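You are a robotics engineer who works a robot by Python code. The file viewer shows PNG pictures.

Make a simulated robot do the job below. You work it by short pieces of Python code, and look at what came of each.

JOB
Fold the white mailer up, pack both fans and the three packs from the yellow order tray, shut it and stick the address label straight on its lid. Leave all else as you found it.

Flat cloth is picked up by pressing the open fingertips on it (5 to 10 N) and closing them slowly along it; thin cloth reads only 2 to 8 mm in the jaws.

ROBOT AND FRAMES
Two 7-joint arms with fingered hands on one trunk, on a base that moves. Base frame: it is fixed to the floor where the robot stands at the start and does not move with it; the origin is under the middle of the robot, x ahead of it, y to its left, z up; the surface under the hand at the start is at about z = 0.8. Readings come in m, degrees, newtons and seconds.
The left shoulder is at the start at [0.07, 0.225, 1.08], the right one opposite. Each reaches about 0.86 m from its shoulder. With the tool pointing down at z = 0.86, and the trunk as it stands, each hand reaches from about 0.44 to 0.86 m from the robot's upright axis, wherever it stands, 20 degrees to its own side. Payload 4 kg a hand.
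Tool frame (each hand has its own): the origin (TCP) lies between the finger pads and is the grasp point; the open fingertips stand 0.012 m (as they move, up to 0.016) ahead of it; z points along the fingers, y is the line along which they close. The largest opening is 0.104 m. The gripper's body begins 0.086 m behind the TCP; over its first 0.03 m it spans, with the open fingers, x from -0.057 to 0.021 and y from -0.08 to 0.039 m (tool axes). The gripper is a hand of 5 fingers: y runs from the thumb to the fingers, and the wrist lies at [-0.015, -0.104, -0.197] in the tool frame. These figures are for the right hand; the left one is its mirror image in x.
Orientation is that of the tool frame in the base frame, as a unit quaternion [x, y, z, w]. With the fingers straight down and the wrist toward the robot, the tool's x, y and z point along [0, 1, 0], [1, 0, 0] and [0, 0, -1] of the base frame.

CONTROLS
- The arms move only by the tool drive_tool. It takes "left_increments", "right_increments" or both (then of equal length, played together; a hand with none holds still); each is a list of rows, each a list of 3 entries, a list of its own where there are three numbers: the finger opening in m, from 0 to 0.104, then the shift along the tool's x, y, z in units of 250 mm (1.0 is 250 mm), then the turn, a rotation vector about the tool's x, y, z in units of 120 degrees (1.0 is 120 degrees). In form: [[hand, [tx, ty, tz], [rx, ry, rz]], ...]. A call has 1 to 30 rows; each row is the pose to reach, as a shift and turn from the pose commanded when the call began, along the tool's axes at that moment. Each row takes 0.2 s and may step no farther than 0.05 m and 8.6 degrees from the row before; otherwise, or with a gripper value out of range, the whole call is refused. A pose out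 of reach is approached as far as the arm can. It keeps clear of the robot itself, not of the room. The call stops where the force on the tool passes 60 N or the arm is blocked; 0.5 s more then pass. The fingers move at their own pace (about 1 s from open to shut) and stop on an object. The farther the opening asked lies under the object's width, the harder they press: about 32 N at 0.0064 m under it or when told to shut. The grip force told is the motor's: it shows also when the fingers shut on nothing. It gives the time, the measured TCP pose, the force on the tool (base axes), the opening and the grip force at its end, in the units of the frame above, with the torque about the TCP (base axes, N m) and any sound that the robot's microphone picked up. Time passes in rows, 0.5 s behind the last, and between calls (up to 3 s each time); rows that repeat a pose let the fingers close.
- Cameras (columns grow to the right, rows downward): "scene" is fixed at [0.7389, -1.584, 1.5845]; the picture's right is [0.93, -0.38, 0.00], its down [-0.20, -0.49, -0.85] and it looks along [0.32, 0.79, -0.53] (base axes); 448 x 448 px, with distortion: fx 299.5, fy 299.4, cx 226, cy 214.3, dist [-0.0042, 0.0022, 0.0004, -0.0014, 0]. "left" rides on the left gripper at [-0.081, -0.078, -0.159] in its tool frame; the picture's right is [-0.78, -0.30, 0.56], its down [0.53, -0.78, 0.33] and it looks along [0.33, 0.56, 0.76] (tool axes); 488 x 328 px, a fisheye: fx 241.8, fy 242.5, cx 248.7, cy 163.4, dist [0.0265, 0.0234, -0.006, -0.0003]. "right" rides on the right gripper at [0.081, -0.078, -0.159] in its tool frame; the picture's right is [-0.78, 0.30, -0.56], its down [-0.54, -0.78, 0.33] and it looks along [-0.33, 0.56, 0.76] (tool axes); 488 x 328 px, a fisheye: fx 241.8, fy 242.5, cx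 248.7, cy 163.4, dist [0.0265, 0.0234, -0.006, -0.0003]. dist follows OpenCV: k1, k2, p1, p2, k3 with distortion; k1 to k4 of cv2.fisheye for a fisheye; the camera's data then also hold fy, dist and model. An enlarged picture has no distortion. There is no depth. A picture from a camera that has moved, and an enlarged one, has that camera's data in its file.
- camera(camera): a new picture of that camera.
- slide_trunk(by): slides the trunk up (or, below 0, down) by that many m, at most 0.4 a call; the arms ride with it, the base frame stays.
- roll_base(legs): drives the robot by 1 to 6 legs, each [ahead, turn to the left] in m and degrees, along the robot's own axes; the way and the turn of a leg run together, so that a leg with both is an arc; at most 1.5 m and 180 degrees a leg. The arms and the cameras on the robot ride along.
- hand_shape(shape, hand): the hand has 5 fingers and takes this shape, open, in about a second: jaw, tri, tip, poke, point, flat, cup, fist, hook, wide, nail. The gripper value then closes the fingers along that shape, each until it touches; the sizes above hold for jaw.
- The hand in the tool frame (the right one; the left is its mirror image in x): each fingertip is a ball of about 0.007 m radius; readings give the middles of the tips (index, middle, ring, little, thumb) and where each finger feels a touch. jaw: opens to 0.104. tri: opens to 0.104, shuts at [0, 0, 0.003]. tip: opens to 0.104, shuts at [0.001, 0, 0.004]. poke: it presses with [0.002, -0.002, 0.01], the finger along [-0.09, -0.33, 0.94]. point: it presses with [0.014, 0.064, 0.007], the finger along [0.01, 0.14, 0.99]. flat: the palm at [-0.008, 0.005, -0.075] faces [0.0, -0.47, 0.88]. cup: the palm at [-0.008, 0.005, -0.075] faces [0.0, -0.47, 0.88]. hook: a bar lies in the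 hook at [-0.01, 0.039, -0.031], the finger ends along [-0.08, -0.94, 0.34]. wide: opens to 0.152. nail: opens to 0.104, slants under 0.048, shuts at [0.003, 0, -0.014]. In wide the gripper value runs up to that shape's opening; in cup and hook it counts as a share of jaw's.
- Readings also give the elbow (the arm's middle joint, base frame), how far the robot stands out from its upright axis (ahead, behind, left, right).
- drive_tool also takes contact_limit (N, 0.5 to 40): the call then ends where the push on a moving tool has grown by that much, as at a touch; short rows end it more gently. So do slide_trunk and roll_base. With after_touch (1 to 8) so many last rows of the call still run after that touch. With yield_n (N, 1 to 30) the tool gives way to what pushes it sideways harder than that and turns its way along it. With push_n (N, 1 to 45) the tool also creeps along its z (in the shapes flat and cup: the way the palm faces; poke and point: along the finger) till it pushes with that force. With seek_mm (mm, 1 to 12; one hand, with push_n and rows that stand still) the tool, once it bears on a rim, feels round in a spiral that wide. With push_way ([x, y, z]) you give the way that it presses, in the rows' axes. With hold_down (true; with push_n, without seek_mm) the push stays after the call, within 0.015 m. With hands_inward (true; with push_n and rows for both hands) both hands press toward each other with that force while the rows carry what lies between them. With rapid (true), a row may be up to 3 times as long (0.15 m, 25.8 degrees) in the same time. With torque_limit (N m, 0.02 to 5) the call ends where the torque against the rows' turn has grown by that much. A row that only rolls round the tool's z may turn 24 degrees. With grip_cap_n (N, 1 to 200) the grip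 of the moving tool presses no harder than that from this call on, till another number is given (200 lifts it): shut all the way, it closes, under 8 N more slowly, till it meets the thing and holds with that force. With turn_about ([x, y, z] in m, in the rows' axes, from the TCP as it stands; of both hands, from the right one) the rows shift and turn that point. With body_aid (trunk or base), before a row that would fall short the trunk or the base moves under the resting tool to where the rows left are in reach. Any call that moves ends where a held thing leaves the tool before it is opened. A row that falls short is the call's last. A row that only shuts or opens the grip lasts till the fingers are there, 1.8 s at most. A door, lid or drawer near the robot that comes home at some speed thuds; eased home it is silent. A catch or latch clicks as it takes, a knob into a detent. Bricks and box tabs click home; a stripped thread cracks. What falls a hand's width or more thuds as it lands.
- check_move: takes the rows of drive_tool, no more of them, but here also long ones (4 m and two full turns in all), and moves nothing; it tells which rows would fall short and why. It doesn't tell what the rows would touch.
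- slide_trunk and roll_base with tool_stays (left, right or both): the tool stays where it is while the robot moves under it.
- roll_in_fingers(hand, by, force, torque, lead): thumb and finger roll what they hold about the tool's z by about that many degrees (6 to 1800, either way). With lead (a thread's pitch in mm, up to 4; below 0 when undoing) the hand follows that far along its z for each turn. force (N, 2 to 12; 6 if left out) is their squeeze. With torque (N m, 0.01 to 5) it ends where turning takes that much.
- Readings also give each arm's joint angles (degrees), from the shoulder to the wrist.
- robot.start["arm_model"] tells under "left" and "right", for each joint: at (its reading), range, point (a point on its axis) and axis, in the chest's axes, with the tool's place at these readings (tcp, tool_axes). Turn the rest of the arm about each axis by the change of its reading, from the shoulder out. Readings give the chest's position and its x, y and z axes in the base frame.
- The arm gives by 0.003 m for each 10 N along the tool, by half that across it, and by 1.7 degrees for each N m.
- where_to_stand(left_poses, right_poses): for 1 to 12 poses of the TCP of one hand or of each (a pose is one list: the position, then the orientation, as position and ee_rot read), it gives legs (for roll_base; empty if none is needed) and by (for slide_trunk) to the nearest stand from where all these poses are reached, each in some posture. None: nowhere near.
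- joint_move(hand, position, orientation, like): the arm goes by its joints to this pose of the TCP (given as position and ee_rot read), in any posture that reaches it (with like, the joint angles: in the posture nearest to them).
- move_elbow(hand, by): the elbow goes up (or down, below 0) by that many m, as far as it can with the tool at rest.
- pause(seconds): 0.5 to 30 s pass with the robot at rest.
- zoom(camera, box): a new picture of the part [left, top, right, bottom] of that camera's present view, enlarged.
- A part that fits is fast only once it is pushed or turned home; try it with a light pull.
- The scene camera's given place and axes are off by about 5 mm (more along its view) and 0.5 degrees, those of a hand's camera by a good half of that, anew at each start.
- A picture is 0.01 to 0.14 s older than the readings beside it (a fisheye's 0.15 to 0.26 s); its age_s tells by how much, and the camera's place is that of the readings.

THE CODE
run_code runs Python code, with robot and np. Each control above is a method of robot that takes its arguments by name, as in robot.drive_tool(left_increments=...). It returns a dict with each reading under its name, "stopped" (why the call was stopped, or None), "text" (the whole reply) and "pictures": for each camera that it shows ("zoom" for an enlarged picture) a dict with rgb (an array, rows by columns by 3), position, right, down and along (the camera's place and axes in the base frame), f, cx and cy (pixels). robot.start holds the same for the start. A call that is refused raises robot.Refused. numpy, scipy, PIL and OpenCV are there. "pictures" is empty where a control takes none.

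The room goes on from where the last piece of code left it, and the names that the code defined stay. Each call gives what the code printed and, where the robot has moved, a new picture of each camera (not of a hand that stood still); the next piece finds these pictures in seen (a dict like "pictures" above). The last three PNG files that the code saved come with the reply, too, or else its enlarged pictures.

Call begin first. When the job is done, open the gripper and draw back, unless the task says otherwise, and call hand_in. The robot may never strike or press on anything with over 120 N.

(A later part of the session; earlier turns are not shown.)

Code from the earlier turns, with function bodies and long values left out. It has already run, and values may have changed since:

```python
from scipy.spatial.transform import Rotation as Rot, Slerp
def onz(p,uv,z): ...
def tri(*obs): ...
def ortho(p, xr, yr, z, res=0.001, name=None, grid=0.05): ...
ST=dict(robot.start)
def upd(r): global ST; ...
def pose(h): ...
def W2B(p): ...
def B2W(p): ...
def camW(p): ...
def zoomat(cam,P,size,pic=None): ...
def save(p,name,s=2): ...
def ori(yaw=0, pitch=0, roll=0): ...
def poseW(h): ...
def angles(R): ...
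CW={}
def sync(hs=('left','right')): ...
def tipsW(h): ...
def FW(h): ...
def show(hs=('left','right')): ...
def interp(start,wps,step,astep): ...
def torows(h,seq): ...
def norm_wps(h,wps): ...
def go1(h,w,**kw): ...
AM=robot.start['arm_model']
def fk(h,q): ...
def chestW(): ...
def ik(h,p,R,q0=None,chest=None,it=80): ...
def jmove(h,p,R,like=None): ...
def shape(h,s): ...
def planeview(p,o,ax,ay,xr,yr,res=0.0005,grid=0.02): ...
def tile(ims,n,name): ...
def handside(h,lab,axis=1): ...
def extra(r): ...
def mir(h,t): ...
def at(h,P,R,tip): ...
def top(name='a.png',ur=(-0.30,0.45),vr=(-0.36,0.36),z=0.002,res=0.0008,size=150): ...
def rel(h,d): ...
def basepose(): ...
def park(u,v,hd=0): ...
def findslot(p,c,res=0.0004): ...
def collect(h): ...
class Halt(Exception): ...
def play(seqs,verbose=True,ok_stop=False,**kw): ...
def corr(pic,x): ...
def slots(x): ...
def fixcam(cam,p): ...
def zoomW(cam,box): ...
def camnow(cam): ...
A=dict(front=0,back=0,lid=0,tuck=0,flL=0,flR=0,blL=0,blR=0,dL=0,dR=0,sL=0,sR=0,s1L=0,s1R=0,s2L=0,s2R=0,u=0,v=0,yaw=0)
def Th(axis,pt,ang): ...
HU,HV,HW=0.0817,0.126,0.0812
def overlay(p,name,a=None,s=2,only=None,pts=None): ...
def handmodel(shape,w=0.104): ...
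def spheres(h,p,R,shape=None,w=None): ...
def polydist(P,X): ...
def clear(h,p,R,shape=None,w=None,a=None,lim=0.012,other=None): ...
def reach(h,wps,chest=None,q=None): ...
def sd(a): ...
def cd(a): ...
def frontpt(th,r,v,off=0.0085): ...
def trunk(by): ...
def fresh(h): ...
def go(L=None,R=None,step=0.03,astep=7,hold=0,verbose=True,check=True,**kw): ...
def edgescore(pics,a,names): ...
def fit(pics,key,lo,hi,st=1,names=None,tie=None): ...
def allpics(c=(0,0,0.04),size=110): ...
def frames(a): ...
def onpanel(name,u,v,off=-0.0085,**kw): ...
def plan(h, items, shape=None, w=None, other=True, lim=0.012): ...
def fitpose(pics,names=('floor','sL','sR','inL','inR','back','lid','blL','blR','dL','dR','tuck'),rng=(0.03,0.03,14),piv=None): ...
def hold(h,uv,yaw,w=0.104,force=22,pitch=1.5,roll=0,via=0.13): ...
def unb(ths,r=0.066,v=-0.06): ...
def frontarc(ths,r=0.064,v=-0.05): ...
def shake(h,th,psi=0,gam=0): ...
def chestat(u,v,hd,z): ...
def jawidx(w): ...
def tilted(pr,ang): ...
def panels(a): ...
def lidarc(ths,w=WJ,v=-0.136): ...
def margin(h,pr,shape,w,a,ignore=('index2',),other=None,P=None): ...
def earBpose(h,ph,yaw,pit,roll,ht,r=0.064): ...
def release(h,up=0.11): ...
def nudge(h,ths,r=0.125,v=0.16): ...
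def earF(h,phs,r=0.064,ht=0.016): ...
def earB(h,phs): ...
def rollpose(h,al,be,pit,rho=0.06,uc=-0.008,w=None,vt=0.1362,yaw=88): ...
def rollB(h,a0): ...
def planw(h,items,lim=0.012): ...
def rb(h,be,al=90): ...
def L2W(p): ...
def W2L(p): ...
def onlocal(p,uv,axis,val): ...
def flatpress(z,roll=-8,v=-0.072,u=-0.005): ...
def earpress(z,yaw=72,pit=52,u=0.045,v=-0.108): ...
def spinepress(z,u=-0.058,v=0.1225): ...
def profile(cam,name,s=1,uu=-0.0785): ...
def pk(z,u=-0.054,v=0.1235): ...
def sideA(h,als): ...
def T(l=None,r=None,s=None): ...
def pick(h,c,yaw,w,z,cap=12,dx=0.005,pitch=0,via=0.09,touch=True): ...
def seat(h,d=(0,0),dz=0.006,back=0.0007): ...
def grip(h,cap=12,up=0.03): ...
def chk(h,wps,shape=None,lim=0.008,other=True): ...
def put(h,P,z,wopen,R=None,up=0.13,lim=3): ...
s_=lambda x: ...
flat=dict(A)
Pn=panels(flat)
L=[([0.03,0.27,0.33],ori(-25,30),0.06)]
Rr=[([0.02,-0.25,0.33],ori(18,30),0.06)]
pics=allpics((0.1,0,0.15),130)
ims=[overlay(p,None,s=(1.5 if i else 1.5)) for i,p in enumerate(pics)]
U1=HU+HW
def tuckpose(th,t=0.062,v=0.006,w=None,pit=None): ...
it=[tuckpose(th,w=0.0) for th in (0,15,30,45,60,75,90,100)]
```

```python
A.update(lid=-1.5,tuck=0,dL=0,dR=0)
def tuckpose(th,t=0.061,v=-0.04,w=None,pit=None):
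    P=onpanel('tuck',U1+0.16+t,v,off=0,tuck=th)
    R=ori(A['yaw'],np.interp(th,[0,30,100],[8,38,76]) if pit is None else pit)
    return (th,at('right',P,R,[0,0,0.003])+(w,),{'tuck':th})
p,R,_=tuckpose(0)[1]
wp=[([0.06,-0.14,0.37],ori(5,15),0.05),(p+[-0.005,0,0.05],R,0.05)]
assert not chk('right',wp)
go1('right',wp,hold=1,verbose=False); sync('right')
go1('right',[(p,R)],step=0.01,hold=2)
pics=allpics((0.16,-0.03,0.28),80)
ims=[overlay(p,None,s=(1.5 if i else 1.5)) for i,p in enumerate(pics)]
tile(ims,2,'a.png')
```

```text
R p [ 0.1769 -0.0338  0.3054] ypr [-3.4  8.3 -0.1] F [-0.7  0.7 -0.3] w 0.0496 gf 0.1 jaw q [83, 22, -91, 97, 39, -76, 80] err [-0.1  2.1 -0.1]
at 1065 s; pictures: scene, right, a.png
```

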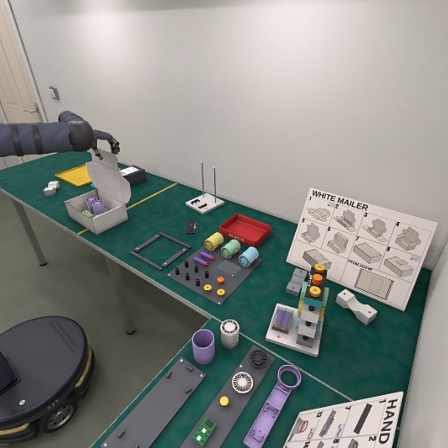

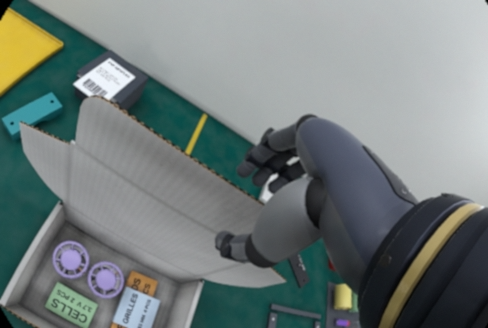

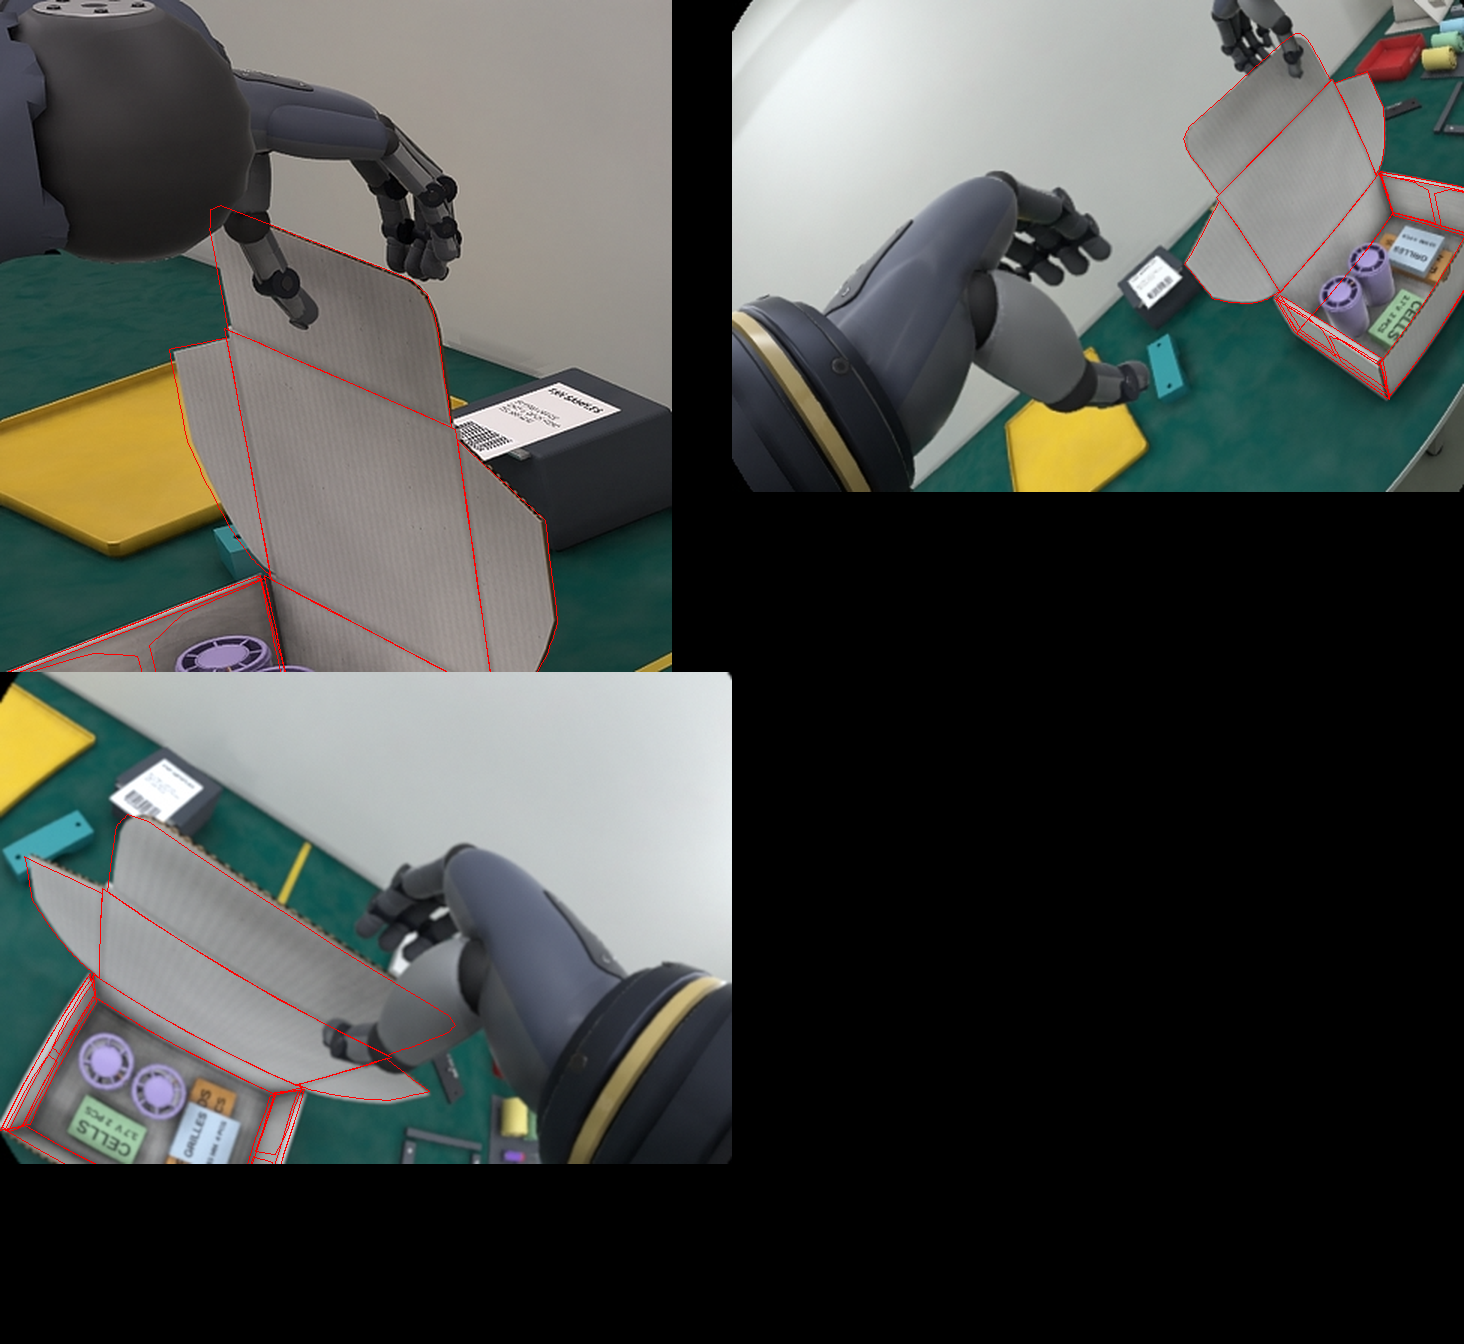

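```python
go1('right',[(None,None,0.0)],hold=5,grip_cap_n=26)
for ths in ((5,10,15),(20,25,30),(35,40,45)):
    go1('right',[tuckpose(t,w=0.0)[1] for t in ths],step=0.006,astep=4,ok_stop=True)
A['tuck']=45
pics=allpics((0.12,0,0.17),120)
ims=[overlay(p,None,s=(1.5 if i else 1.5)) for i,p in enumerate(pics)]
tile(ims,2,'a.png')
```

```text
touch right [[0.0063, -0.0023, 0.0029], [-0.0099, -0.002, 0.0026], [-0.0279, -0.0015, -0.0003], [-0.043, -0.0003, -0.012], [-0.0002, -0.0054, 0.0034]]
R p [ 0.1767 -0.0342  0.3053] ypr [-2.9  8.3 -0.1] F [ 0.  -0.4 -0.3] w 0.0 gf 25.8 jaw q [83, 22, -91, 97, 39, -75, 79] err [-0.3  1.8 -0.2]
  touch right [[0.0059, -0.0019, 0.0027], [-0.0112, -0.0021, 0.0024], [-0.0272, -0.0022, -0.0005], [-0.0422, 0.0005, -0.0119], [0.0004, -0.006, 0.0043]]
R p [ 0.1599 -0.0344  0.3046] ypr [-3.  23.3  0. ] F [-1.9 -1.   3.6] w 0.0 gf 25.9 jaw q [80, 25, -96, 108, 17, -80, 92] err [-0.5  0.5  0.4]
  touch right [[0.0057, -0.0019, 0.0022], [-0.0112, -0.0023, 0.0017], [-0.0266, -0.0024, -0.0014], [-0.0422, 0.0004, -0.0119], [-0.0009, -0.0044, 0.0038]]
R p [ 0.144  -0.0326  0.3016] ypr [-2.8 38.5 -0.4] F [-1.5 -1.3  6. ] w 0.0 gf 26.0 jaw q [76, 25, -103, 113, -6, -86, 101] err [-0.6  1.4  3. ]
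  touch right [[0.0058, -0.0017, 0.0028], [-0.0109, -0.001, 0.0032], [-0.0273, -0.0025, -0.0004], [-0.0423, 0.0001, -0.0132], [-0.0002, -0.0046, 0.0031]]
R p [ 0.1294 -0.0317  0.2919] ypr [-3.  46.9 -0.3] F [-0.8  1.2  7.6] w 0.0 gf 25.7 jaw q [72, 24, -108, 113, -19, -92, 105] err [-1.8  1.5  2.5]
at 1072 s; pictures: scene, right, a.png
```

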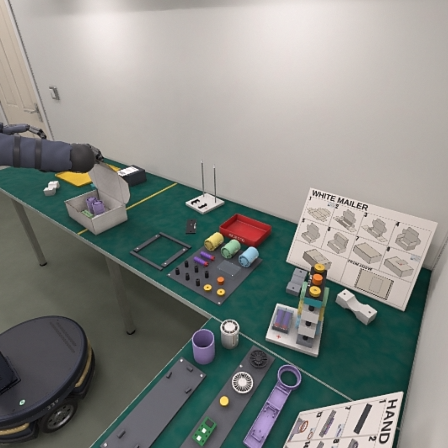

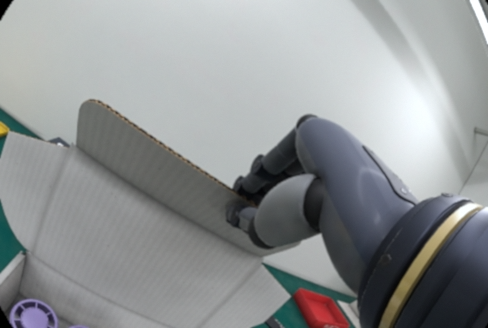

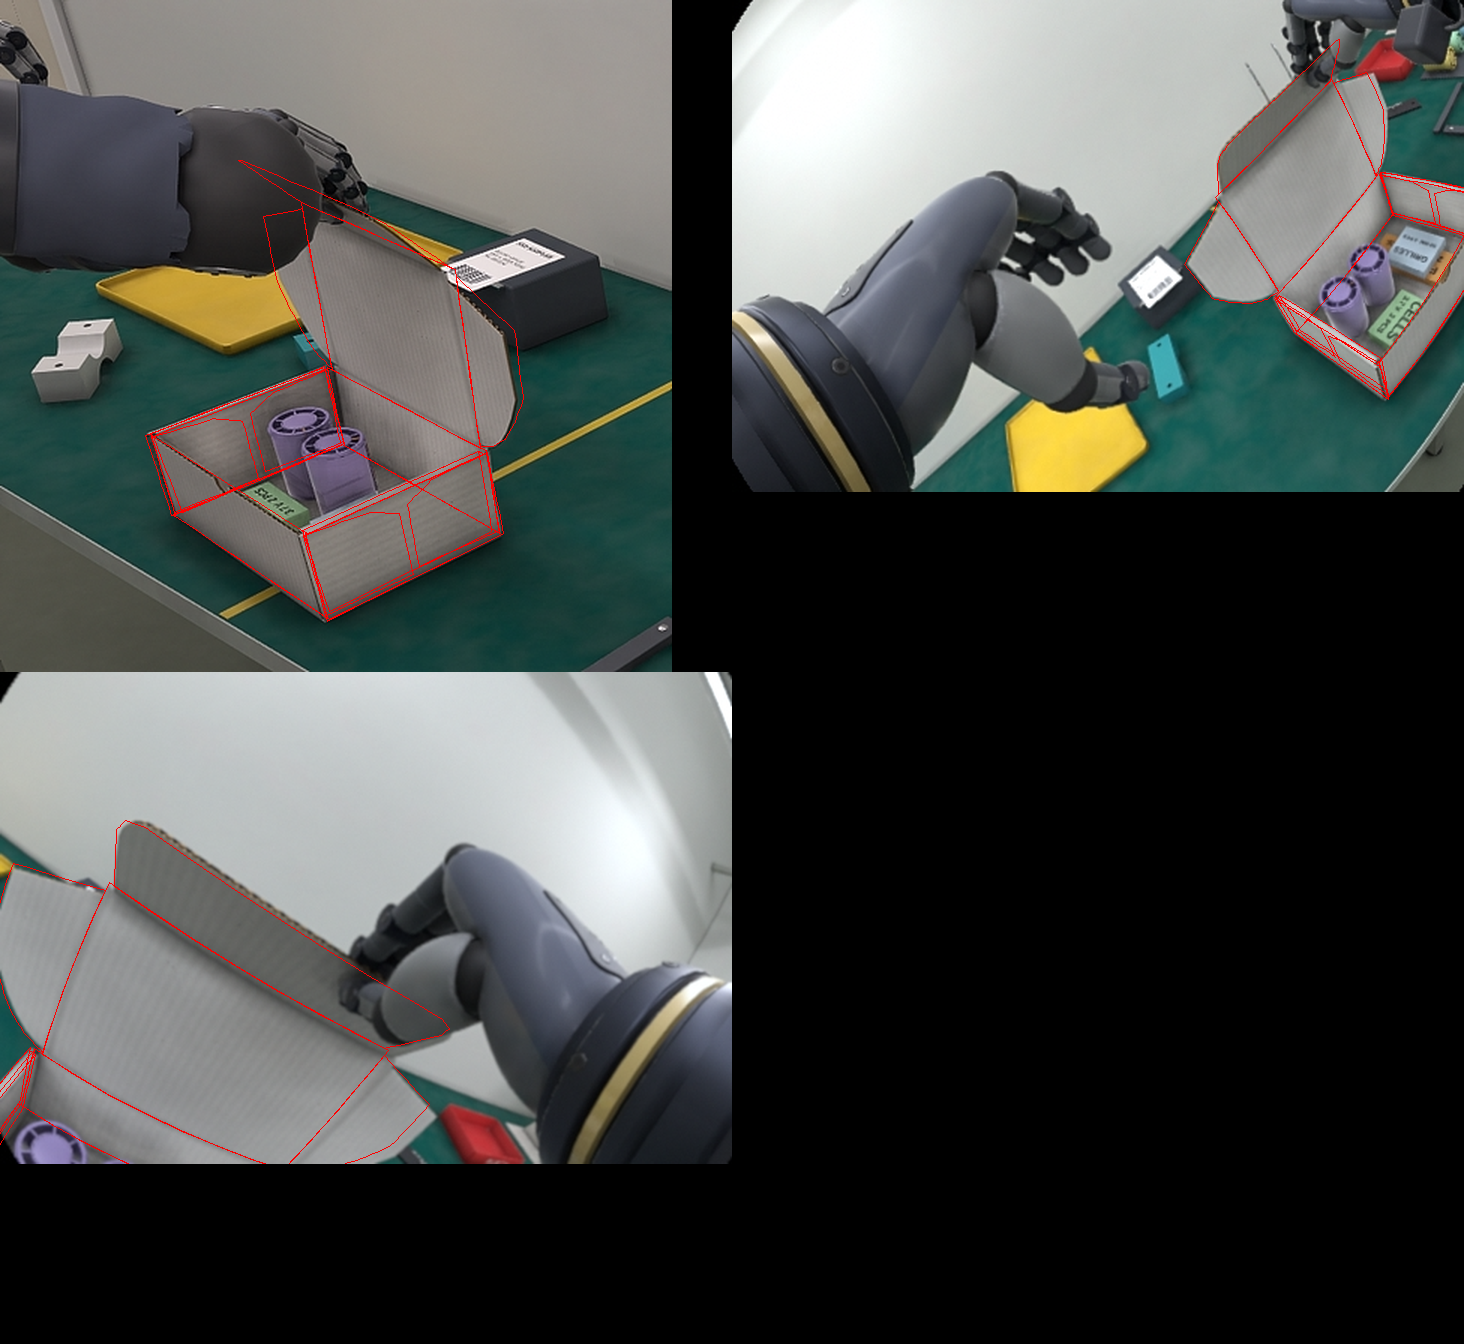

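```python
for ths in ((50,55,60),(65,70,75),(80,85,90),(95,100,104)):
    go1('right',[tuckpose(t,w=0.0)[1] for t in ths],step=0.006,astep=4,ok_stop=True)
    if np.linalg.norm(FW('right'))>14: break
A['tuck']=ths[-1]
pics=allpics((0.12,0,0.17),120)
l0=A['lid']
fit(pics,'lid',-8,12,0.5,names=['lid','dL','dR']); fit(pics,'tuck',80,115,1)
ims=[overlay(p,None,s=(1.5 if i else 1.5)) for i,p in enumerate(pics)]
tile(ims,2,'a.png')
```

```text
touch right [[0.0061, -0.0011, 0.004], [-0.0109, -0.0022, 0.0038], [-0.0278, -0.0015, 0.0002], [-0.0417, -0.0017, -0.0128], [-0.0002, -0.0051, 0.0019]]
R p [ 0.1196 -0.0307  0.2792] ypr [-2.9 55.   0. ] F [-0.1  1.5  7.9] w 0.0 gf 26.0 jaw q [68, 22, -113, 110, -31, -96, 110] err [-0.8  1.9  2.1]
  touch right [[0.0061, -0.001, 0.0046], [-0.0103, -0.0023, 0.0047], [-0.0274, -0.0021, 0.0008], None, [0.0001, -0.0053, 0.0018]]
R p [ 0.1119 -0.0301  0.2643] ypr [-3.  63.6  0.1] F [-1.   2.2  6.2] w 0.0 gf 26.0 jaw q [64, 20, -117, 104, -42, -100, 114] err [-1.4  2.1  1.9]
  touch right [[0.0062, -0.0013, 0.0046], [-0.0106, -0.0008, 0.0051], [-0.0267, -0.0022, 0.0011], None, [-0.0004, -0.0059, -0.0003]]
R p [ 0.1088 -0.0297  0.2481] ypr [-3.2 71.6 -0. ] F [-0.7  2.6  6.8] w 0.0 gf 25.8 jaw q [57, 19, -114, 96, -56, -100, 115] err [-1.2  2.3  1.7]
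  touch right [[0.0062, -0.0009, 0.0044], [-0.013, 0.001, 0.0088], [-0.0278, -0.0026, 0.0032], None, [0.0008, -0.0082, -0.0039]]
R p [ 0.1113 -0.0304  0.2371] ypr [-3.2 77.9 -0.2] F [-0.5  2.  10.6] w 0.0 gf 25.6 jaw q [52, 18, -113, 88, -64, -100, 118] err [0.5 1.7 5.8]
lid [(-2.0, 2134), (-7.0, 1642), (5.0, 1512)] med 1600
tuck [(101.0, 1511), (89.0, 976), (85.0, 968)] med 972
at 1077 s; pictures: scene, right, a.png
```

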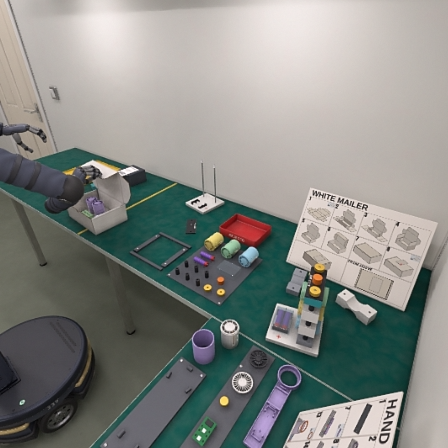

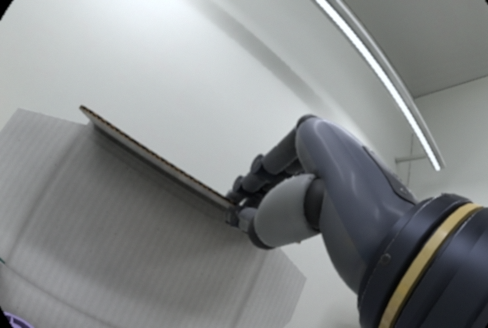

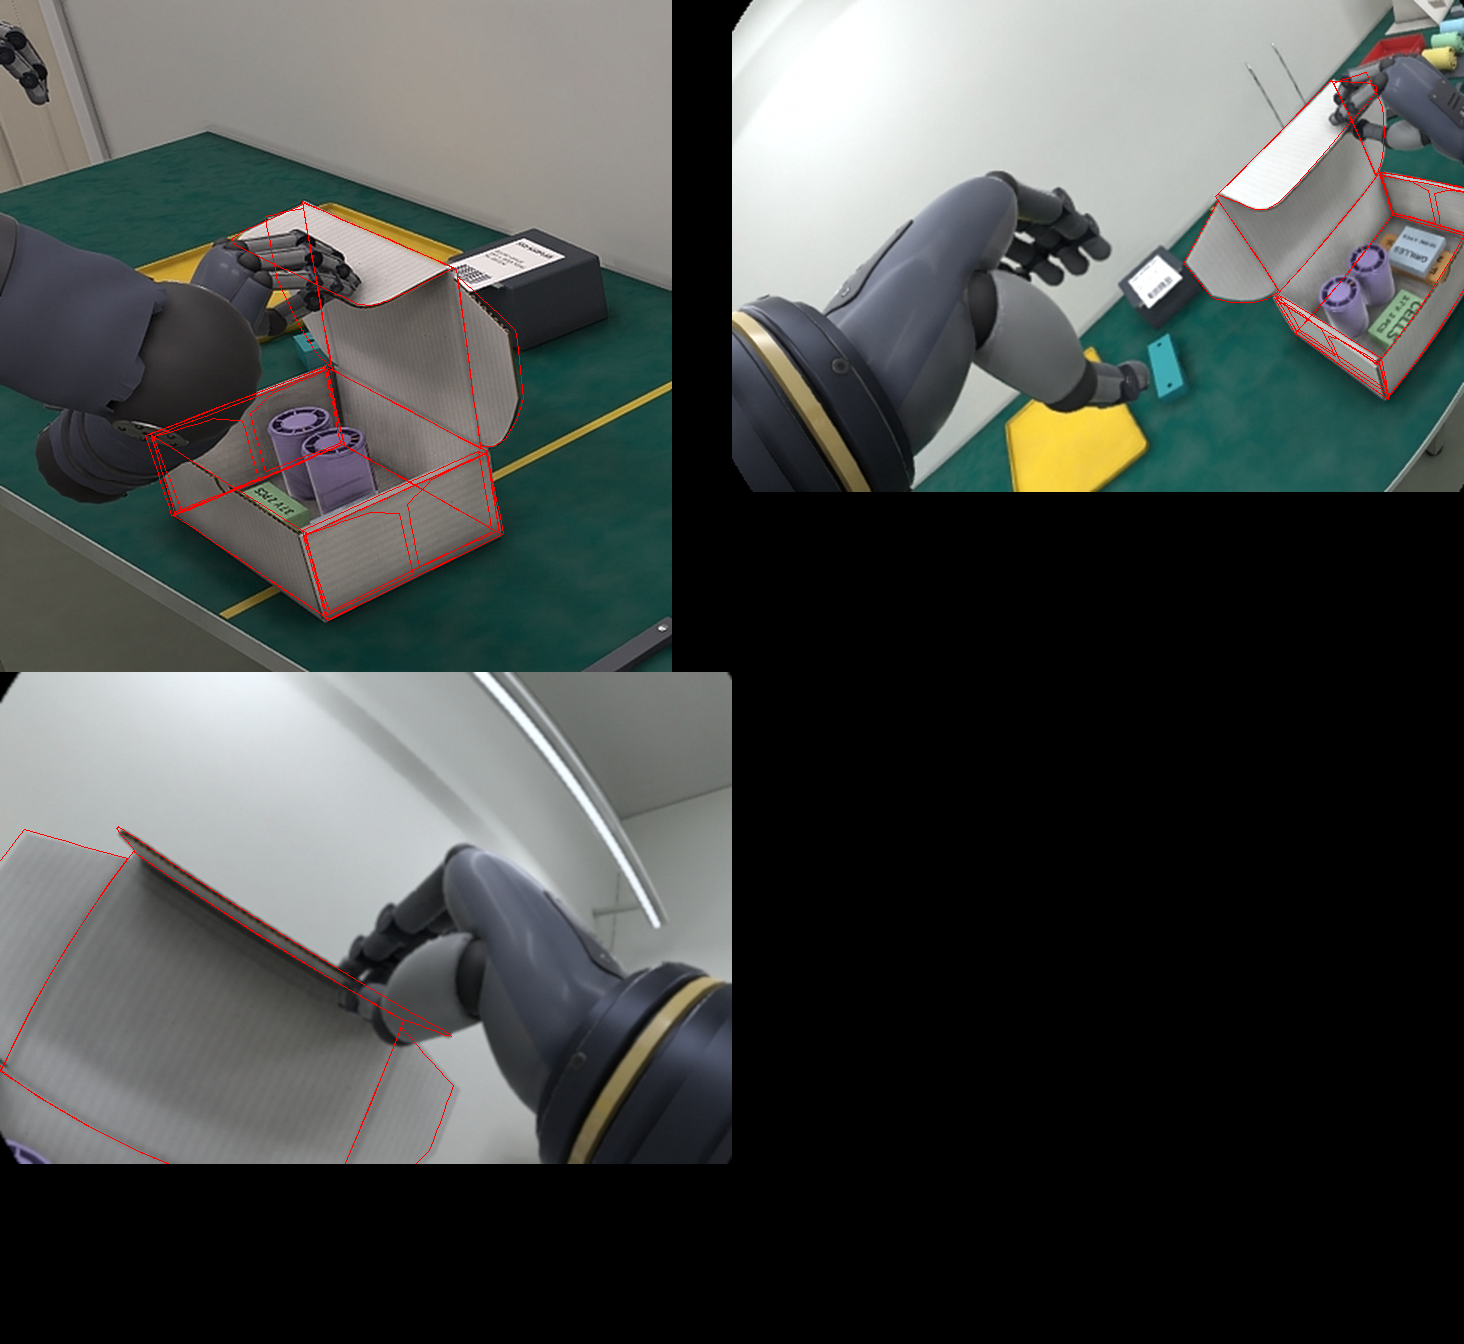

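```python
go1('right',[tuckpose(t,w=0.0)[1] for t in (98,90,82,76,72)],step=0.006,astep=4,ok_stop=True,hold=1)
go1('right',[(None,None,0.045)],hold=4,ok_stop=True,grip_cap_n=200); sync('right')
p,R=CW['right']
wp=[(p-R.apply([0,0,0.045]),),([0.03,-0.12,0.29],ori(8,45)),([0.03,-0.26,0.29],ori(25,30))]
chk('right',wp[1:])
go1('right',wp,step=0.02,hold=2)
pics=allpics((0.12,0,0.17),120)
fitpose(pics,names=('floor','front','sL','sR','inL','inR','back'),rng=(0.003,0.003,1))
fit(pics,'lid',-8,12,0.5,names=['lid','dL','dR']); fit(pics,'tuck',55,95,1)
ims=[overlay(p,None,s=(1.5 if i else 1.5)) for i,p in enumerate(pics)]
tile(ims,2,'a.png')
```

```text
touch right [[0.0061, -0.002, 0.0046], [-0.0107, -0.0016, 0.0037], [-0.0264, -0.0034, 0.0005], None, [0.0002, -0.0055, 0.0014]]
R p [ 0.1164 -0.0312  0.2648] ypr [-3.2 61.4 -0.3] F [0.8 1.5 1.4] w 0.0 gf 26.2 jaw q [57, 23, -106, 106, -47, -93, 106] err [ 0.4  1.2 -1.1]
R p [ 0.1161 -0.0313  0.2649] ypr [-3.4 61.  -0.1] F [-0.3  0.1  0. ] w 0.0432 gf 0.0 jaw q [57, 23, -106, 106, -47, -93, 106] err [ 0.1  1.  -1. ]
[ 0.104 -0.044  0.268] [-1.8 58.7 -0.3] [58, 28, -106, 111, -45, -92, 105] 0.0 {'tuck': ('thumb2', 3)}
R p [ 0.0298 -0.2601  0.2898] ypr [25.2 30.2  0.1] F [-0.4 -0.3  0.6] w 0.0432 gf 0.0 jaw q [84, 85, -112, 126, -12, -13, 90] err [-0.2 -0.1 -0.2]
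[(-7227, array([ 0.0811,  0.0109, -4.1469])), (-7210, array([ 0.0809,  0.011 , -4.3284])), (-7204, array([ 0.081 ,  0.0107, -4.4121]))]
lid [(-2.5, 2671), (-3.5, 2658), (7.5, 1338)] med 1821
tuck [(65.0, 1395), (79.0, 784), (88.0, 745)] med 778
at 1085 s; pictures: scene, right, a.png
```

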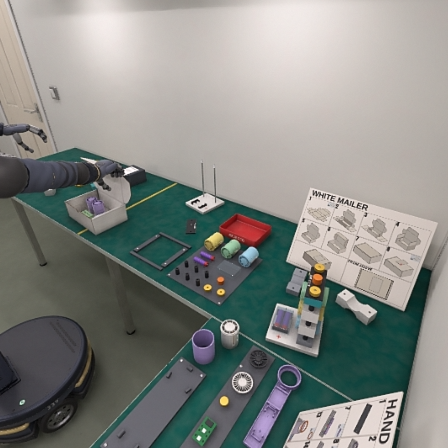

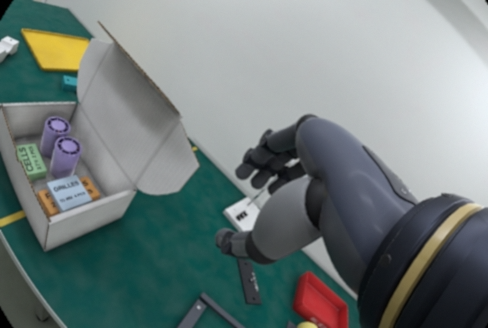

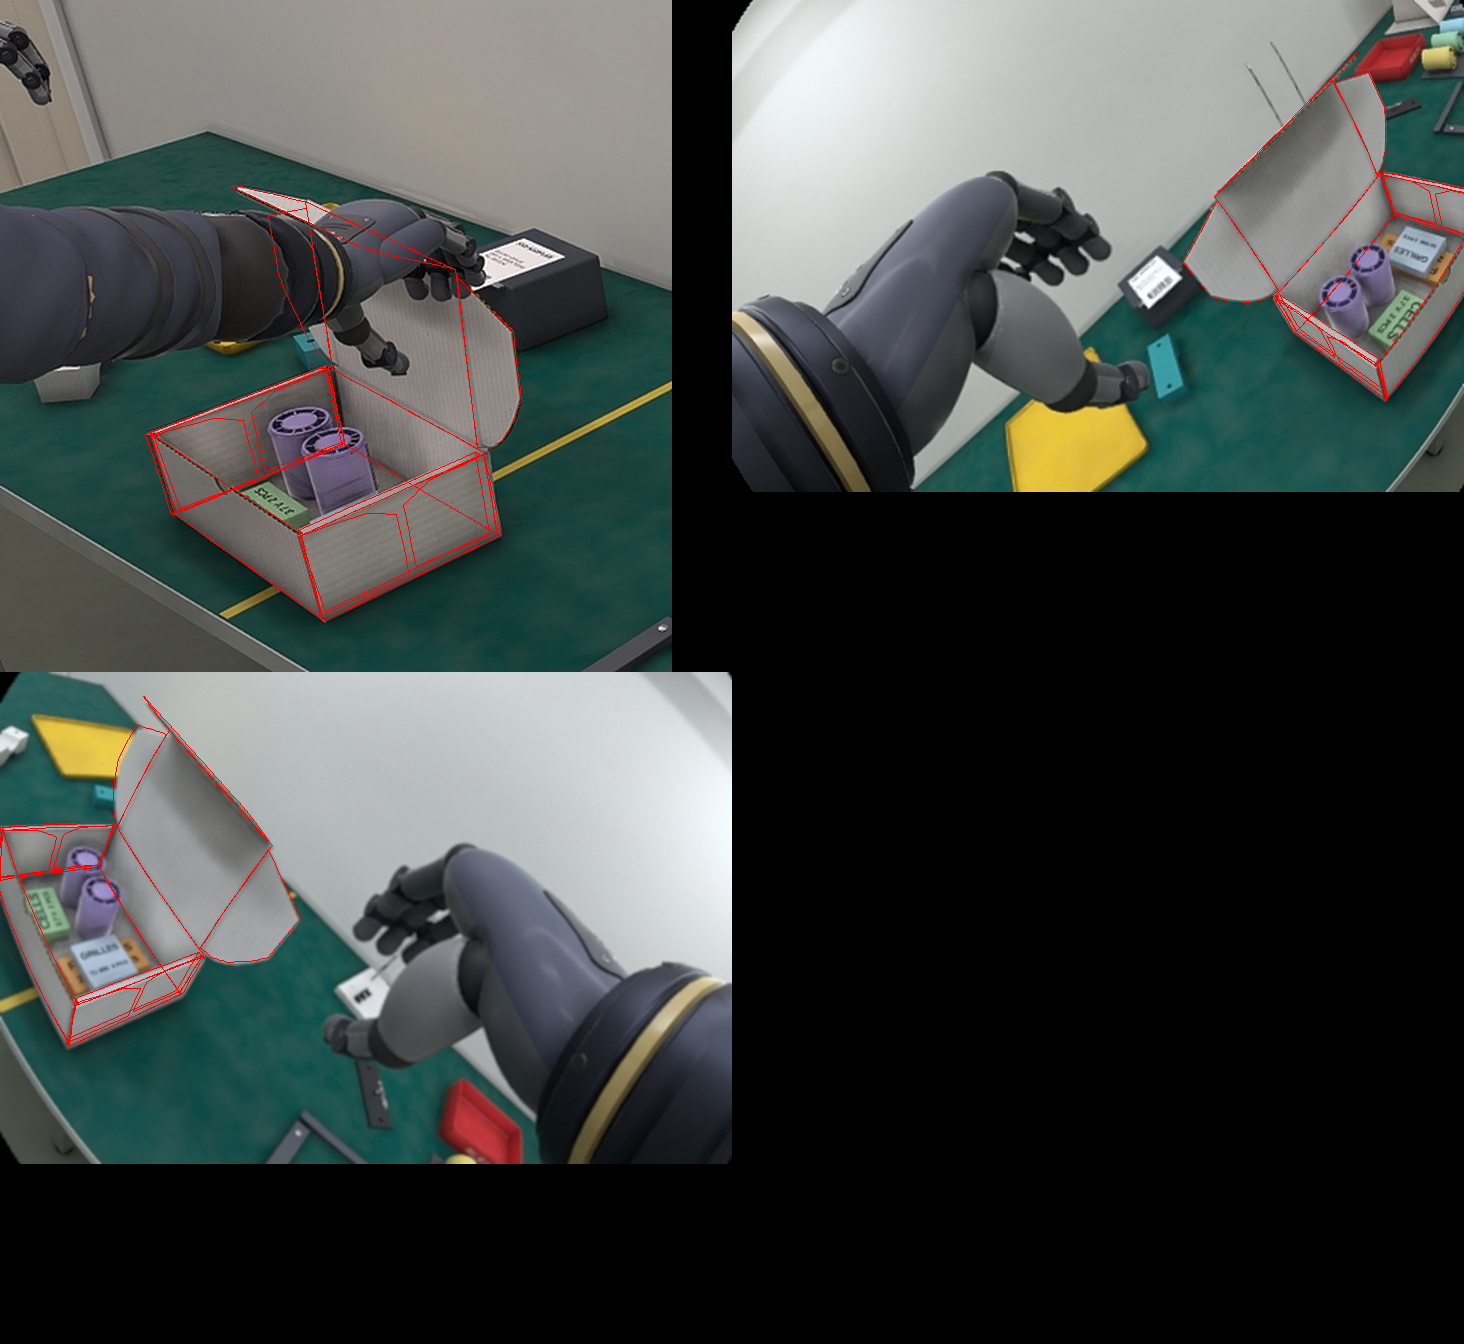

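```python
A.update(lid=-2.5,tuck=65,yaw=-3.9,u=0.0814,v=0.0103)
def dustpose(h,th,psi,e,lag,s=0.12,t=0.055,w=0.0):
    n='d'+h[0].upper(); sg=1 if h=='left' else -1
    kw={'dL':th,'dR':th,'lid':psi}
    P=onpanel(n,U1+s,sg*(0.115+t),off=0,**kw)
    M=frames({**A,**kw,n:th-lag})[n][:3,:3]
    z=M@np.array([-sd(e),-sg*cd(e),0]); y=M@np.array([0,0,-1.]); R=Rot.from_matrix(np.array([np.cross(y,z),y,z]).T)
    return ((th,psi,e,lag),at(h,P,R,[0,0,0.003])+(w,),kw)
res=[]
for shp in('tri',):
  for psi in (42,47):
    for s in (0.11,0.12):
      for e in (40,50,60,70):
        for lag in (10,25):
            x=dustpose('right',92,psi,e,lag,s=s); a={**A,**x[2]}; Pn={k:v for k,v in panels(a).items() if k!='dR'}
            m0=margin('right',x[1],shp,0.002,a,ignore=(),P=Pn); m1=margin('right',x[1],shp,0.02,a,ignore=(),P=Pn)
            print(shp,psi,s,e,lag,round(m0[0]*1000),m0[1:],round(m1[0]*1000),m1[1:])
```

```text
tri 42 0.11 40 10 -5 ('spR', 'curl3_1') -5 ('spR', 'curl3_1')
tri 42 0.11 40 25 3 ('spR', 'curl3_1') 3 ('spR', 'curl3_1')
tri 42 0.11 50 10 3 ('spR', 'curl3_1') 3 ('spR', 'curl3_1')
tri 42 0.11 50 25 10 ('spR', 'curl3_1') 10 ('spR', 'curl3_1')
tri 42 0.11 60 10 9 ('tuck', 'thumb0') 9 ('tuck', 'thumb0')
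tri 42 0.11 60 25 14 ('tuck', 'thumb0') 14 ('tuck', 'thumb0')
tri 42 0.11 70 10 -5 ('tuck', 'thumb0') -3 ('tuck', 'thumb0')
tri 42 0.11 70 25 1 ('tuck', 'thumb0') 2 ('tuck', 'thumb0')
tri 42 0.12 40 10 2 ('spR', 'curl3_1') 2 ('spR', 'curl3_1')
tri 42 0.12 40 25 9 ('spR', 'curl3_1') 9 ('spR', 'curl3_1')
tri 42 0.12 50 10 11 ('sR', 'curl3_1') 11 ('sR', 'curl3_1')
tri 42 0.12 50 25 16 ('sR', 'curl3_1') 16 ('sR', 'curl3_1')
tri 42 0.12 60 10 4 ('tuck', 'thumb0') 5 ('tuck', 'thumb0')
tri 42 0.12 60 25 10 ('tuck', 'thumb0') 10 ('tuck', 'thumb0')
tri 42 0.12 70 10 -8 ('tuck', 'thumb0') -7 ('tuck', 'thumb0')
tri 42 0.12 70 25 -2 ('tuck', 'thumb0') -1 ('tuck', 'thumb0')
tri 47 0.11 40 10 -9 ('flR', 'curl3_1') -9 ('flR', 'curl3_1')
tri 47 0.11 40 25 1 ('sR', 'curl3_1') 1 ('sR', 'curl3_1')
tri 47 0.11 50 10 -10 ('spR', 'curl3_1') -10 ('spR', 'curl3_1')
tri 47 0.11 50 25 1 ('spR', 'curl3_1') 1 ('spR', 'curl3_1')
tri 47 0.11 60 10 -2 ('sR', 'curl3_1') -2 ('sR', 'curl3_1')
tri 47 0.11 60 25 5 ('sR', 'curl3_1') 5 ('sR', 'curl3_1')
tri 47 0.11 70 10 -5 ('tuck', 'thumb0') -3 ('tuck', 'thumb0')
tri 47 0.11 70 25 1 ('tuck', 'thumb0') 2 ('tuck', 'thumb0')
tri 47 0.12 40 10 -9 ('spR', 'curl3_1') -9 ('spR', 'curl3_1')
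tri 47 0.12 40 25 1 ('spR', 'curl3_1') 1 ('spR', 'curl3_1')
tri 47 0.12 50 10 -4 ('sR', 'curl3_1') -4 ('sR', 'curl3_1')
tri 47 0.12 50 25 4 ('sR', 'curl3_1') 4 ('sR', 'curl3_1')
tri 47 0.12 60 10 4 ('tuck', 'thumb0') 5 ('tuck', 'thumb0')
tri 47 0.12 60 25 10 ('tuck', 'thumb0') 10 ('tuck', 'thumb0')
tri 47 0.12 70 10 -8 ('tuck', 'thumb0') -7 ('tuck', 'thumb0')
tri 47 0.12 70 25 -2 ('tuck', 'thumb0') -1 ('tuck', 'thumb0')
at 1085 s; pictures: none, as the robot has not moved
```

```python
def dustpose(h,th,psi,e=55,lag=None,s=0.117,t=0.055,w=0.0,back=0.0):
    n='d'+h[0].upper(); sg=1 if h=='left' else -1
    kw={'dL':th,'dR':th,'lid':psi}
    if lag is None: lag=np.interp(th,[0,20,45,92],[-5,-8,0,20])
    P=onpanel(n,U1+s,sg*(0.115+t),off=0,**kw)
    M=frames({**A,**kw})[n][:3,:3]
    z=M@np.array([-sd(e),-sg*cd(e),0]); y=M@np.array([0,0,-1.]); R=Rot.from_matrix(np.array([np.cross(y,z),y,z]).T)
    R=R*Rot.from_euler('x',lag,degrees=True)
    return ((th,psi,round(float(lag))),at(h,P,R,[0,0,0.003+back])+(w,),kw)
seq=[(th,-2.5) for th in (0,15,30,45,60,75,92)]+[(92,p) for p in (10,20,30,40,46)]
def dchk(seq,ch=None,qs=None,**k):
    its={h:[dustpose(h,*x,**k) for x in seq] for h in('left','right')}
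    rs={h:reach(h,[x[1] for x in its[h]],ch,qs and qs[h]) for h in its}
    for i,x in enumerate(seq):
        l,r=its['left'][i],its['right'][i]; a={**A,**r[2]}; Pn={k:v for k,v in panels(a).items() if k!='dR'}
        m=margin('right',r[1],'tri',0.002,a,ignore=(),P=Pn)
        n1,c1,r1=spheres('left',l[1][0],l[1][1],'tri',0.002); n2,c2,r2=spheres('right',r[1][0],r[1][1],'tri',0.002)
        d=(np.linalg.norm(c1[:,None]-c2[None],axis=2)-r1[:,None]-r2[None]).min()
        wr=r[1][0]+r[1][1].apply([-0.015,-0.104,-0.197])
        print(r[0],rs['left'][i],rs['right'][i],round(m[0]*1000),m[1:],'gap',round(d*1000),'wrist',wr.round(2))
dchk(seq)
```

```text
(0, -2.5, -5) ([82, 53, -113, 94, 52, -15, 86], 0.0) ([89, 46, -124, 92, 41, -11, 103], 0.0) 42 ('lid', 'index2') gap 316 wrist [ 0.05 -0.28  0.35]
(15, -2.5, -7) ([64, 56, -91, 105, 22, -40, 113], 0.0) ([72, 51, -101, 103, 21, -39, 119], 0.0) 42 ('lid', 'index2') gap 280 wrist [ 0.   -0.23  0.35]
(30, -2.5, -5) ([61, 52, -88, 111, 17, -59, 125], 0.0) ([69, 48, -97, 109, 18, -58, 130], 0.0) 42 ('lid', 'index2') gap 221 wrist [-0.02 -0.19  0.36]
(45, -2.5, 0) ([59, 48, -85, 113, 19, -74, 135], 0.0) ([67, 43, -95, 111, 21, -73, 139], 0.0) 36 ('tuck', 'thumb0') gap 179 wrist [-0.03 -0.15  0.37]
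(60, -2.5, 6) ([58, 43, -83, 113, 22, -86, 144], 0.0) ([66, 38, -91, 110, 25, -83, 148], 0.0) 27 ('tuck', 'thumb0') gap 154 wrist [-0.02 -0.12  0.38]
(75, -2.5, 13) ([57, 37, -80, 111, 25, -94, 153], 0.0) ([64, 34, -88, 108, 29, -92, 157], 0.0) 18 ('tuck', 'thumb0') gap 129 wrist [-0.02 -0.09  0.38]
(92, -2.5, 20) ([55, 31, -76, 108, 26, -102, 165], 0.0) ([62, 28, -84, 105, 31, -99, 169], 0.0) 11 ('tuck', 'thumb0') gap 68 wrist [-0.01 -0.06  0.39]
(92, 10, 20) ([46, 33, -79, 115, 6, -102, 172], 0.0) ([48, 29, -81, 112, 7, -101, 172], 0.0) 11 ('tuck', 'thumb0') gap 68 wrist [-0.07 -0.06  0.34]
(92, 20, 20) ([33, 33, -75, 116, -15, -99, 172], 0.0) ([36, 29, -78, 113, -14, -99, 172], 0.0) 11 ('tuck', 'thumb0') gap 68 wrist [-0.11 -0.06  0.3 ]
(92, 30, 20) ([17, 30, -67, 112, -37, -90, 172], 0.0) ([20, 27, -71, 110, -36, -90, 172], 0.0) 11 ('tuck', 'thumb0') gap 68 wrist [-0.15 -0.05  0.25]
(92, 40, 20) ([-6, 18, -46, 105, -65, -68, 172], 0.0) ([-2, 17, -50, 103, -64, -69, 172], 0.0) 11 ('tuck', 'thumb0') gap 68 wrist [-0.17 -0.05  0.19]
(92, 46, 20) ([-26, -14, -10, 101, -98, -27, 172], 0.037) ([-24, -14, -14, 99, -99, -28, 172], 0.037) 0 ('sR', 'curl3_1') gap 68 wrist [-0.18 -0.05  0.16]
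at 1085 s; pictures: none, as the robot has not moved
```

```python
RG=np.array(AM['right']['range'])
def ikc(h,p,R,q0,chest,it=25):
    # IK with null-space push away from limits
    cp,cR=chest; pt=cR.inv().apply(np.array(p)-cp); Rt=(cR.inv()*R); q=np.array(q0,float)
    for k in range(it):
        x,Rm,pts,axs=fk(h,q)
        e=np.r_[pt-x,0.25*(Rt*Rot.from_matrix(Rm).inv()).as_rotvec()]
        J=np.vstack([np.cross(axs,x-pts).T,0.25*axs.T]); Ji=J.T@np.linalg.inv(J@J.T+1e-5*np.eye(6))
        g=np.clip(25-(q-RG[:,0]),0,None)-np.clip(25-(RG[:,1]-q),0,None)
        dq=np.degrees(Ji@e)+((np.eye(7)-Ji@J)@g*0.5 if k<it-3 else 0)
        dq*=min(1,15/max(np.abs(dq).max(),1e-9)); q=q+dq
    return q,float(np.linalg.norm(e)),float(np.minimum(q-RG[:,0],RG[:,1]-q).min())
out=[]
import time; t0=time.time()
for ub in (-0.43,-0.52,-0.58):
  for zc in (1.1,1.2,1.34):
    ch=chestat(ub,0.0103+(0.0814-ub)*0.068,-3.9,zc)
    for lagE in (20,30):
        q=np.array([80,50,-110,90,40,-20,90.]); mm=99; qs=[]
        for th,psi in seq:
            x=dustpose('right',th,psi,lag=np.interp(th,[0,20,45,92],[-5,-8,2,lagE]))[1]
            q,e,m=ikc('right',x[0],x[1],q,ch,12); mm=min(mm,m if e<0.003 else -99); qs.append(q.round().astype(int).tolist())
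        print(ub,zc,lagE,round(mm),qs[0],qs[6],qs[-1])
print(time.time()-t0)
```

```text
-0.43 1.1 20 -14 [118, 55, -118, 102, 95, -35, 63] [117, 30, -105, 111, 79, -94, 175] [13, 20, -53, 136, -52, -94, 144]
-0.43 1.1 30 -7 [118, 55, -118, 102, 95, -35, 63] [116, 37, -104, 114, 78, -84, 171] [15, 31, -54, 140, -41, -88, 150]
-0.43 1.2 20 -2 [107, 54, -121, 102, 79, -24, 72] [85, 32, -86, 113, 54, -106, 173] [-2, 19, -48, 123, -62, -76, 157]
-0.43 1.2 30 5 [107, 54, -121, 102, 79, -24, 72] [79, 38, -80, 117, 53, -98, 167] [-8, 23, -41, 127, -56, -62, 155]
-0.43 1.34 20 -7 [84, 50, -115, 93, 52, -15, 88] [48, 27, -67, 107, 19, -105, 157] [-16, 5, -32, 98, -86, -50, 179]
-0.43 1.34 30 -7 [84, 50, -115, 93, 52, -15, 88] [45, 33, -63, 110, 24, -94, 155] [-21, 3, -22, 101, -89, -30, 179]
-0.52 1.1 20 -4 [111, 42, -115, 77, 113, -35, 43] [119, 22, -114, 91, 82, -82, 163] [26, 21, -51, 123, -39, -90, 150]
-0.52 1.1 30 -1 [111, 42, -115, 77, 113, -35, 43] [119, 29, -115, 94, 84, -72, 159] [24, 28, -48, 126, -31, -79, 151]
-0.52 1.2 20 5 [102, 42, -118, 78, 109, -24, 43] [93, 26, -96, 93, 58, -92, 164] [9, 14, -42, 111, -54, -70, 155]
-0.52 1.2 30 7 [102, 42, -118, 78, 109, -24, 43] [95, 32, -99, 96, 62, -79, 162] [5, 18, -37, 114, -46, -57, 152]
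-0.52 1.34 20 -4 [98, 26, -149, 68, 54, 10, 114] [62, 23, -76, 86, 29, -92, 156] [-3, -1, -25, 86, -83, -44, 176]
-0.52 1.34 30 -2 [98, 26, -149, 68, 54, 10, 114] [63, 30, -78, 90, 36, -80, 156] [-7, -4, -15, 90, -83, -23, 171]
-0.58 1.1 20 0 [104, 33, -108, 56, 121, -41, 29] [117, 15, -120, 74, 86, -76, 153] [33, 20, -49, 112, -34, -85, 152]
-0.58 1.1 30 3 [104, 33, -108, 56, 121, -41, 29] [117, 22, -118, 78, 89, -68, 150] [30, 25, -46, 115, -27, -73, 151]
-0.58 1.2 20 4 [94, 33, -108, 56, 119, -32, 26] [101, 19, -110, 76, 69, -78, 159] [16, 11, -39, 101, -51, -65, 155]
-0.58 1.2 30 5 [94, 33, -108, 56, 119, -32, 26] [102, 24, -111, 80, 72, -67, 156] [14, 16, -35, 104, -42, -54, 151]
-0.58 1.34 20 -9 [91, 16, -156, 43, 39, 23, 140] [77, 18, -96, 69, 46, -77, 159] [7, -3, -24, 76, -81, -42, 177]
-0.58 1.34 30 -9 [91, 16, -156, 43, 39, 23, 140] [79, 23, -100, 73, 52, -65, 157] [3, -5, -13, 79, -82, -22, 171]
0.7787375450134277
at 1085 s; pictures: none, as the robot has not moved
```

```python
out=[]
for e0 in (10,30):
 for ub in (-0.43,-0.52):
  for zc in (1.15,1.25):
    ch=chestat(ub,0.0103+(0.0814-ub)*0.068,-3.9,zc)
    for lagE in (22,30):
        q=np.array([80,50,-110,90,40,-20,90.]); mm=99; qs=[]
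        for th,psi in seq:
            x=dustpose('right',th,psi,e=np.interp(psi,[0,46],[e0,55]),lag=np.interp(th,[0,20,45,92],[-10,-8,2,lagE]))[1]
            q,e,m=ikc('right',x[0],x[1],q,ch,12); mm=min(mm,m if e<0.003 else -99); qs.append(q.round().astype(int).tolist())
        print(e0,ub,zc,lagE,round(mm),qs[0],qs[6],qs[-1])
```

```text
10 -0.43 1.15 22 -9 [96, 62, -120, 101, 72, 16, 100] [42, 29, -64, 128, 155, 104, -24] [9, 25, -56, 131, 127, 88, -26]
10 -0.43 1.15 30 -10 [96, 62, -120, 101, 72, 16, 100] [55, 40, -77, 131, 167, 98, -10] [18, 37, -64, 134, 136, 87, -16]
10 -0.43 1.25 22 9 [69, 59, -101, 91, 59, 19, 101] [33, 31, -70, 119, 146, 94, -13] [15, 31, -71, 116, 125, 89, -2]
10 -0.43 1.25 30 9 [69, 59, -101, 91, 59, 19, 101] [40, 38, -77, 121, 152, 87, -5] [25, 39, -82, 118, 131, 87, 6]
10 -0.52 1.15 22 19 [99, 46, -128, 78, 61, 25, 122] [30, 11, -37, 112, -33, -81, 135] [12, 16, -42, 118, -47, -74, 148]
10 -0.52 1.15 30 19 [99, 46, -128, 78, 61, 25, 122] [29, 16, -35, 114, -23, -74, 134] [11, 20, -39, 121, -39, -66, 147]
10 -0.52 1.25 22 1 [83, 42, -123, 68, 63, 32, 116] [43, 27, -69, 103, 154, 85, -10] [24, 27, -67, 104, 134, 81, -2]
10 -0.52 1.25 30 0 [83, 42, -123, 68, 63, 32, 116] [50, 34, -78, 105, 160, 77, -3] [26, 33, -68, 107, 136, 72, 1]
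30 -0.43 1.15 22 -2 [108, 61, -125, 104, 91, -3, 73] [54, 27, -59, 127, 5, -117, 153] [4, 21, -50, 131, -56, -83, 150]
30 -0.43 1.15 30 6 [108, 61, -125, 104, 91, -3, 73] [53, 33, -57, 130, 11, -107, 154] [1, 27, -46, 134, -49, -73, 151]
30 -0.43 1.25 22 12 [78, 60, -104, 98, 53, -1, 97] [29, 22, -50, 122, -17, -102, 144] [-15, 9, -34, 116, -71, -55, 160]
30 -0.43 1.25 30 17 [78, 60, -104, 98, 53, -1, 97] [30, 29, -50, 124, -8, -94, 147] [-19, 9, -27, 118, -65, -41, 155]
30 -0.52 1.15 22 4 [114, 40, -143, 81, 55, 16, 125] [62, 27, -63, 109, 11, -103, 154] [15, 18, -45, 118, -46, -77, 150]
30 -0.52 1.15 30 4 [114, 40, -143, 81, 55, 16, 125] [61, 32, -61, 111, 16, -93, 153] [13, 23, -41, 121, -39, -68, 149]
30 -0.52 1.25 22 17 [95, 42, -130, 75, 57, 16, 113] [42, 22, -54, 104, -7, -93, 148] [-2, 4, -29, 104, -64, -51, 155]
30 -0.52 1.25 30 17 [95, 42, -130, 75, 57, 16, 113] [42, 27, -53, 107, 0, -84, 148] [-3, 8, -26, 107, -55, -42, 151]
at 1085 s; pictures: none, as the robot has not moved
```

```python
r=upd(robot.roll_base(legs=[[-0.07,0.9]])); extra(r); sync(); print(basepose())
shape('left','tip'); shape('right','tip'); sync()
def DP(h,th,psi,**k):
    k.setdefault('e',np.interp(psi,[0,46],[22,55])); k.setdefault('lag',np.interp(th,[0,20,45,92],[-8,-8,2,25]))
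    return dustpose(h,th,psi,**k)
pre={h:DP(h,0,-2.5,w=0.05,back=0.05)[1] for h in('left','right')}
print(pre['right'][0],pre['left'][0])
r=upd(robot.slide_trunk(by=-0.11,tool_stays='both')); extra(r); sync(); print(ST['chest position'])
show(['left','right'])
print(chk('left',[pre['left']]),chk('right',[pre['right']]))
```

```text
(np.float64(-0.5005748029737245), np.float64(0.050113318290438386), np.float64(-4.399999999999999))
[ 0.15422674 -0.21383488  0.21876891] [0.18397153 0.22247742 0.21876891]
  >> left hand out of reach, approached as far as the arm can: row 1
[0.113, -0.4749, 1.2972]
L p [-0.0426  0.2837  0.3306] ypr [-24.2  29.8   0. ] F [ 1.5 -0.3 -0.7] w 0.0993 gf 0.0 tip q [80, 99, -93, 144, 23, -28, 64] err [0. 0. 0.]
R p [-0.0337 -0.2475  0.2899] ypr [26.  30.1 -0.1] F [-0.2  0.7  1. ] w 0.0947 gf 0.2 tip q [86, 88, -104, 130, 26, -14, 56] err [0. 0. 0.]
0 0
at 1091 s; pictures: scene, right, left
```

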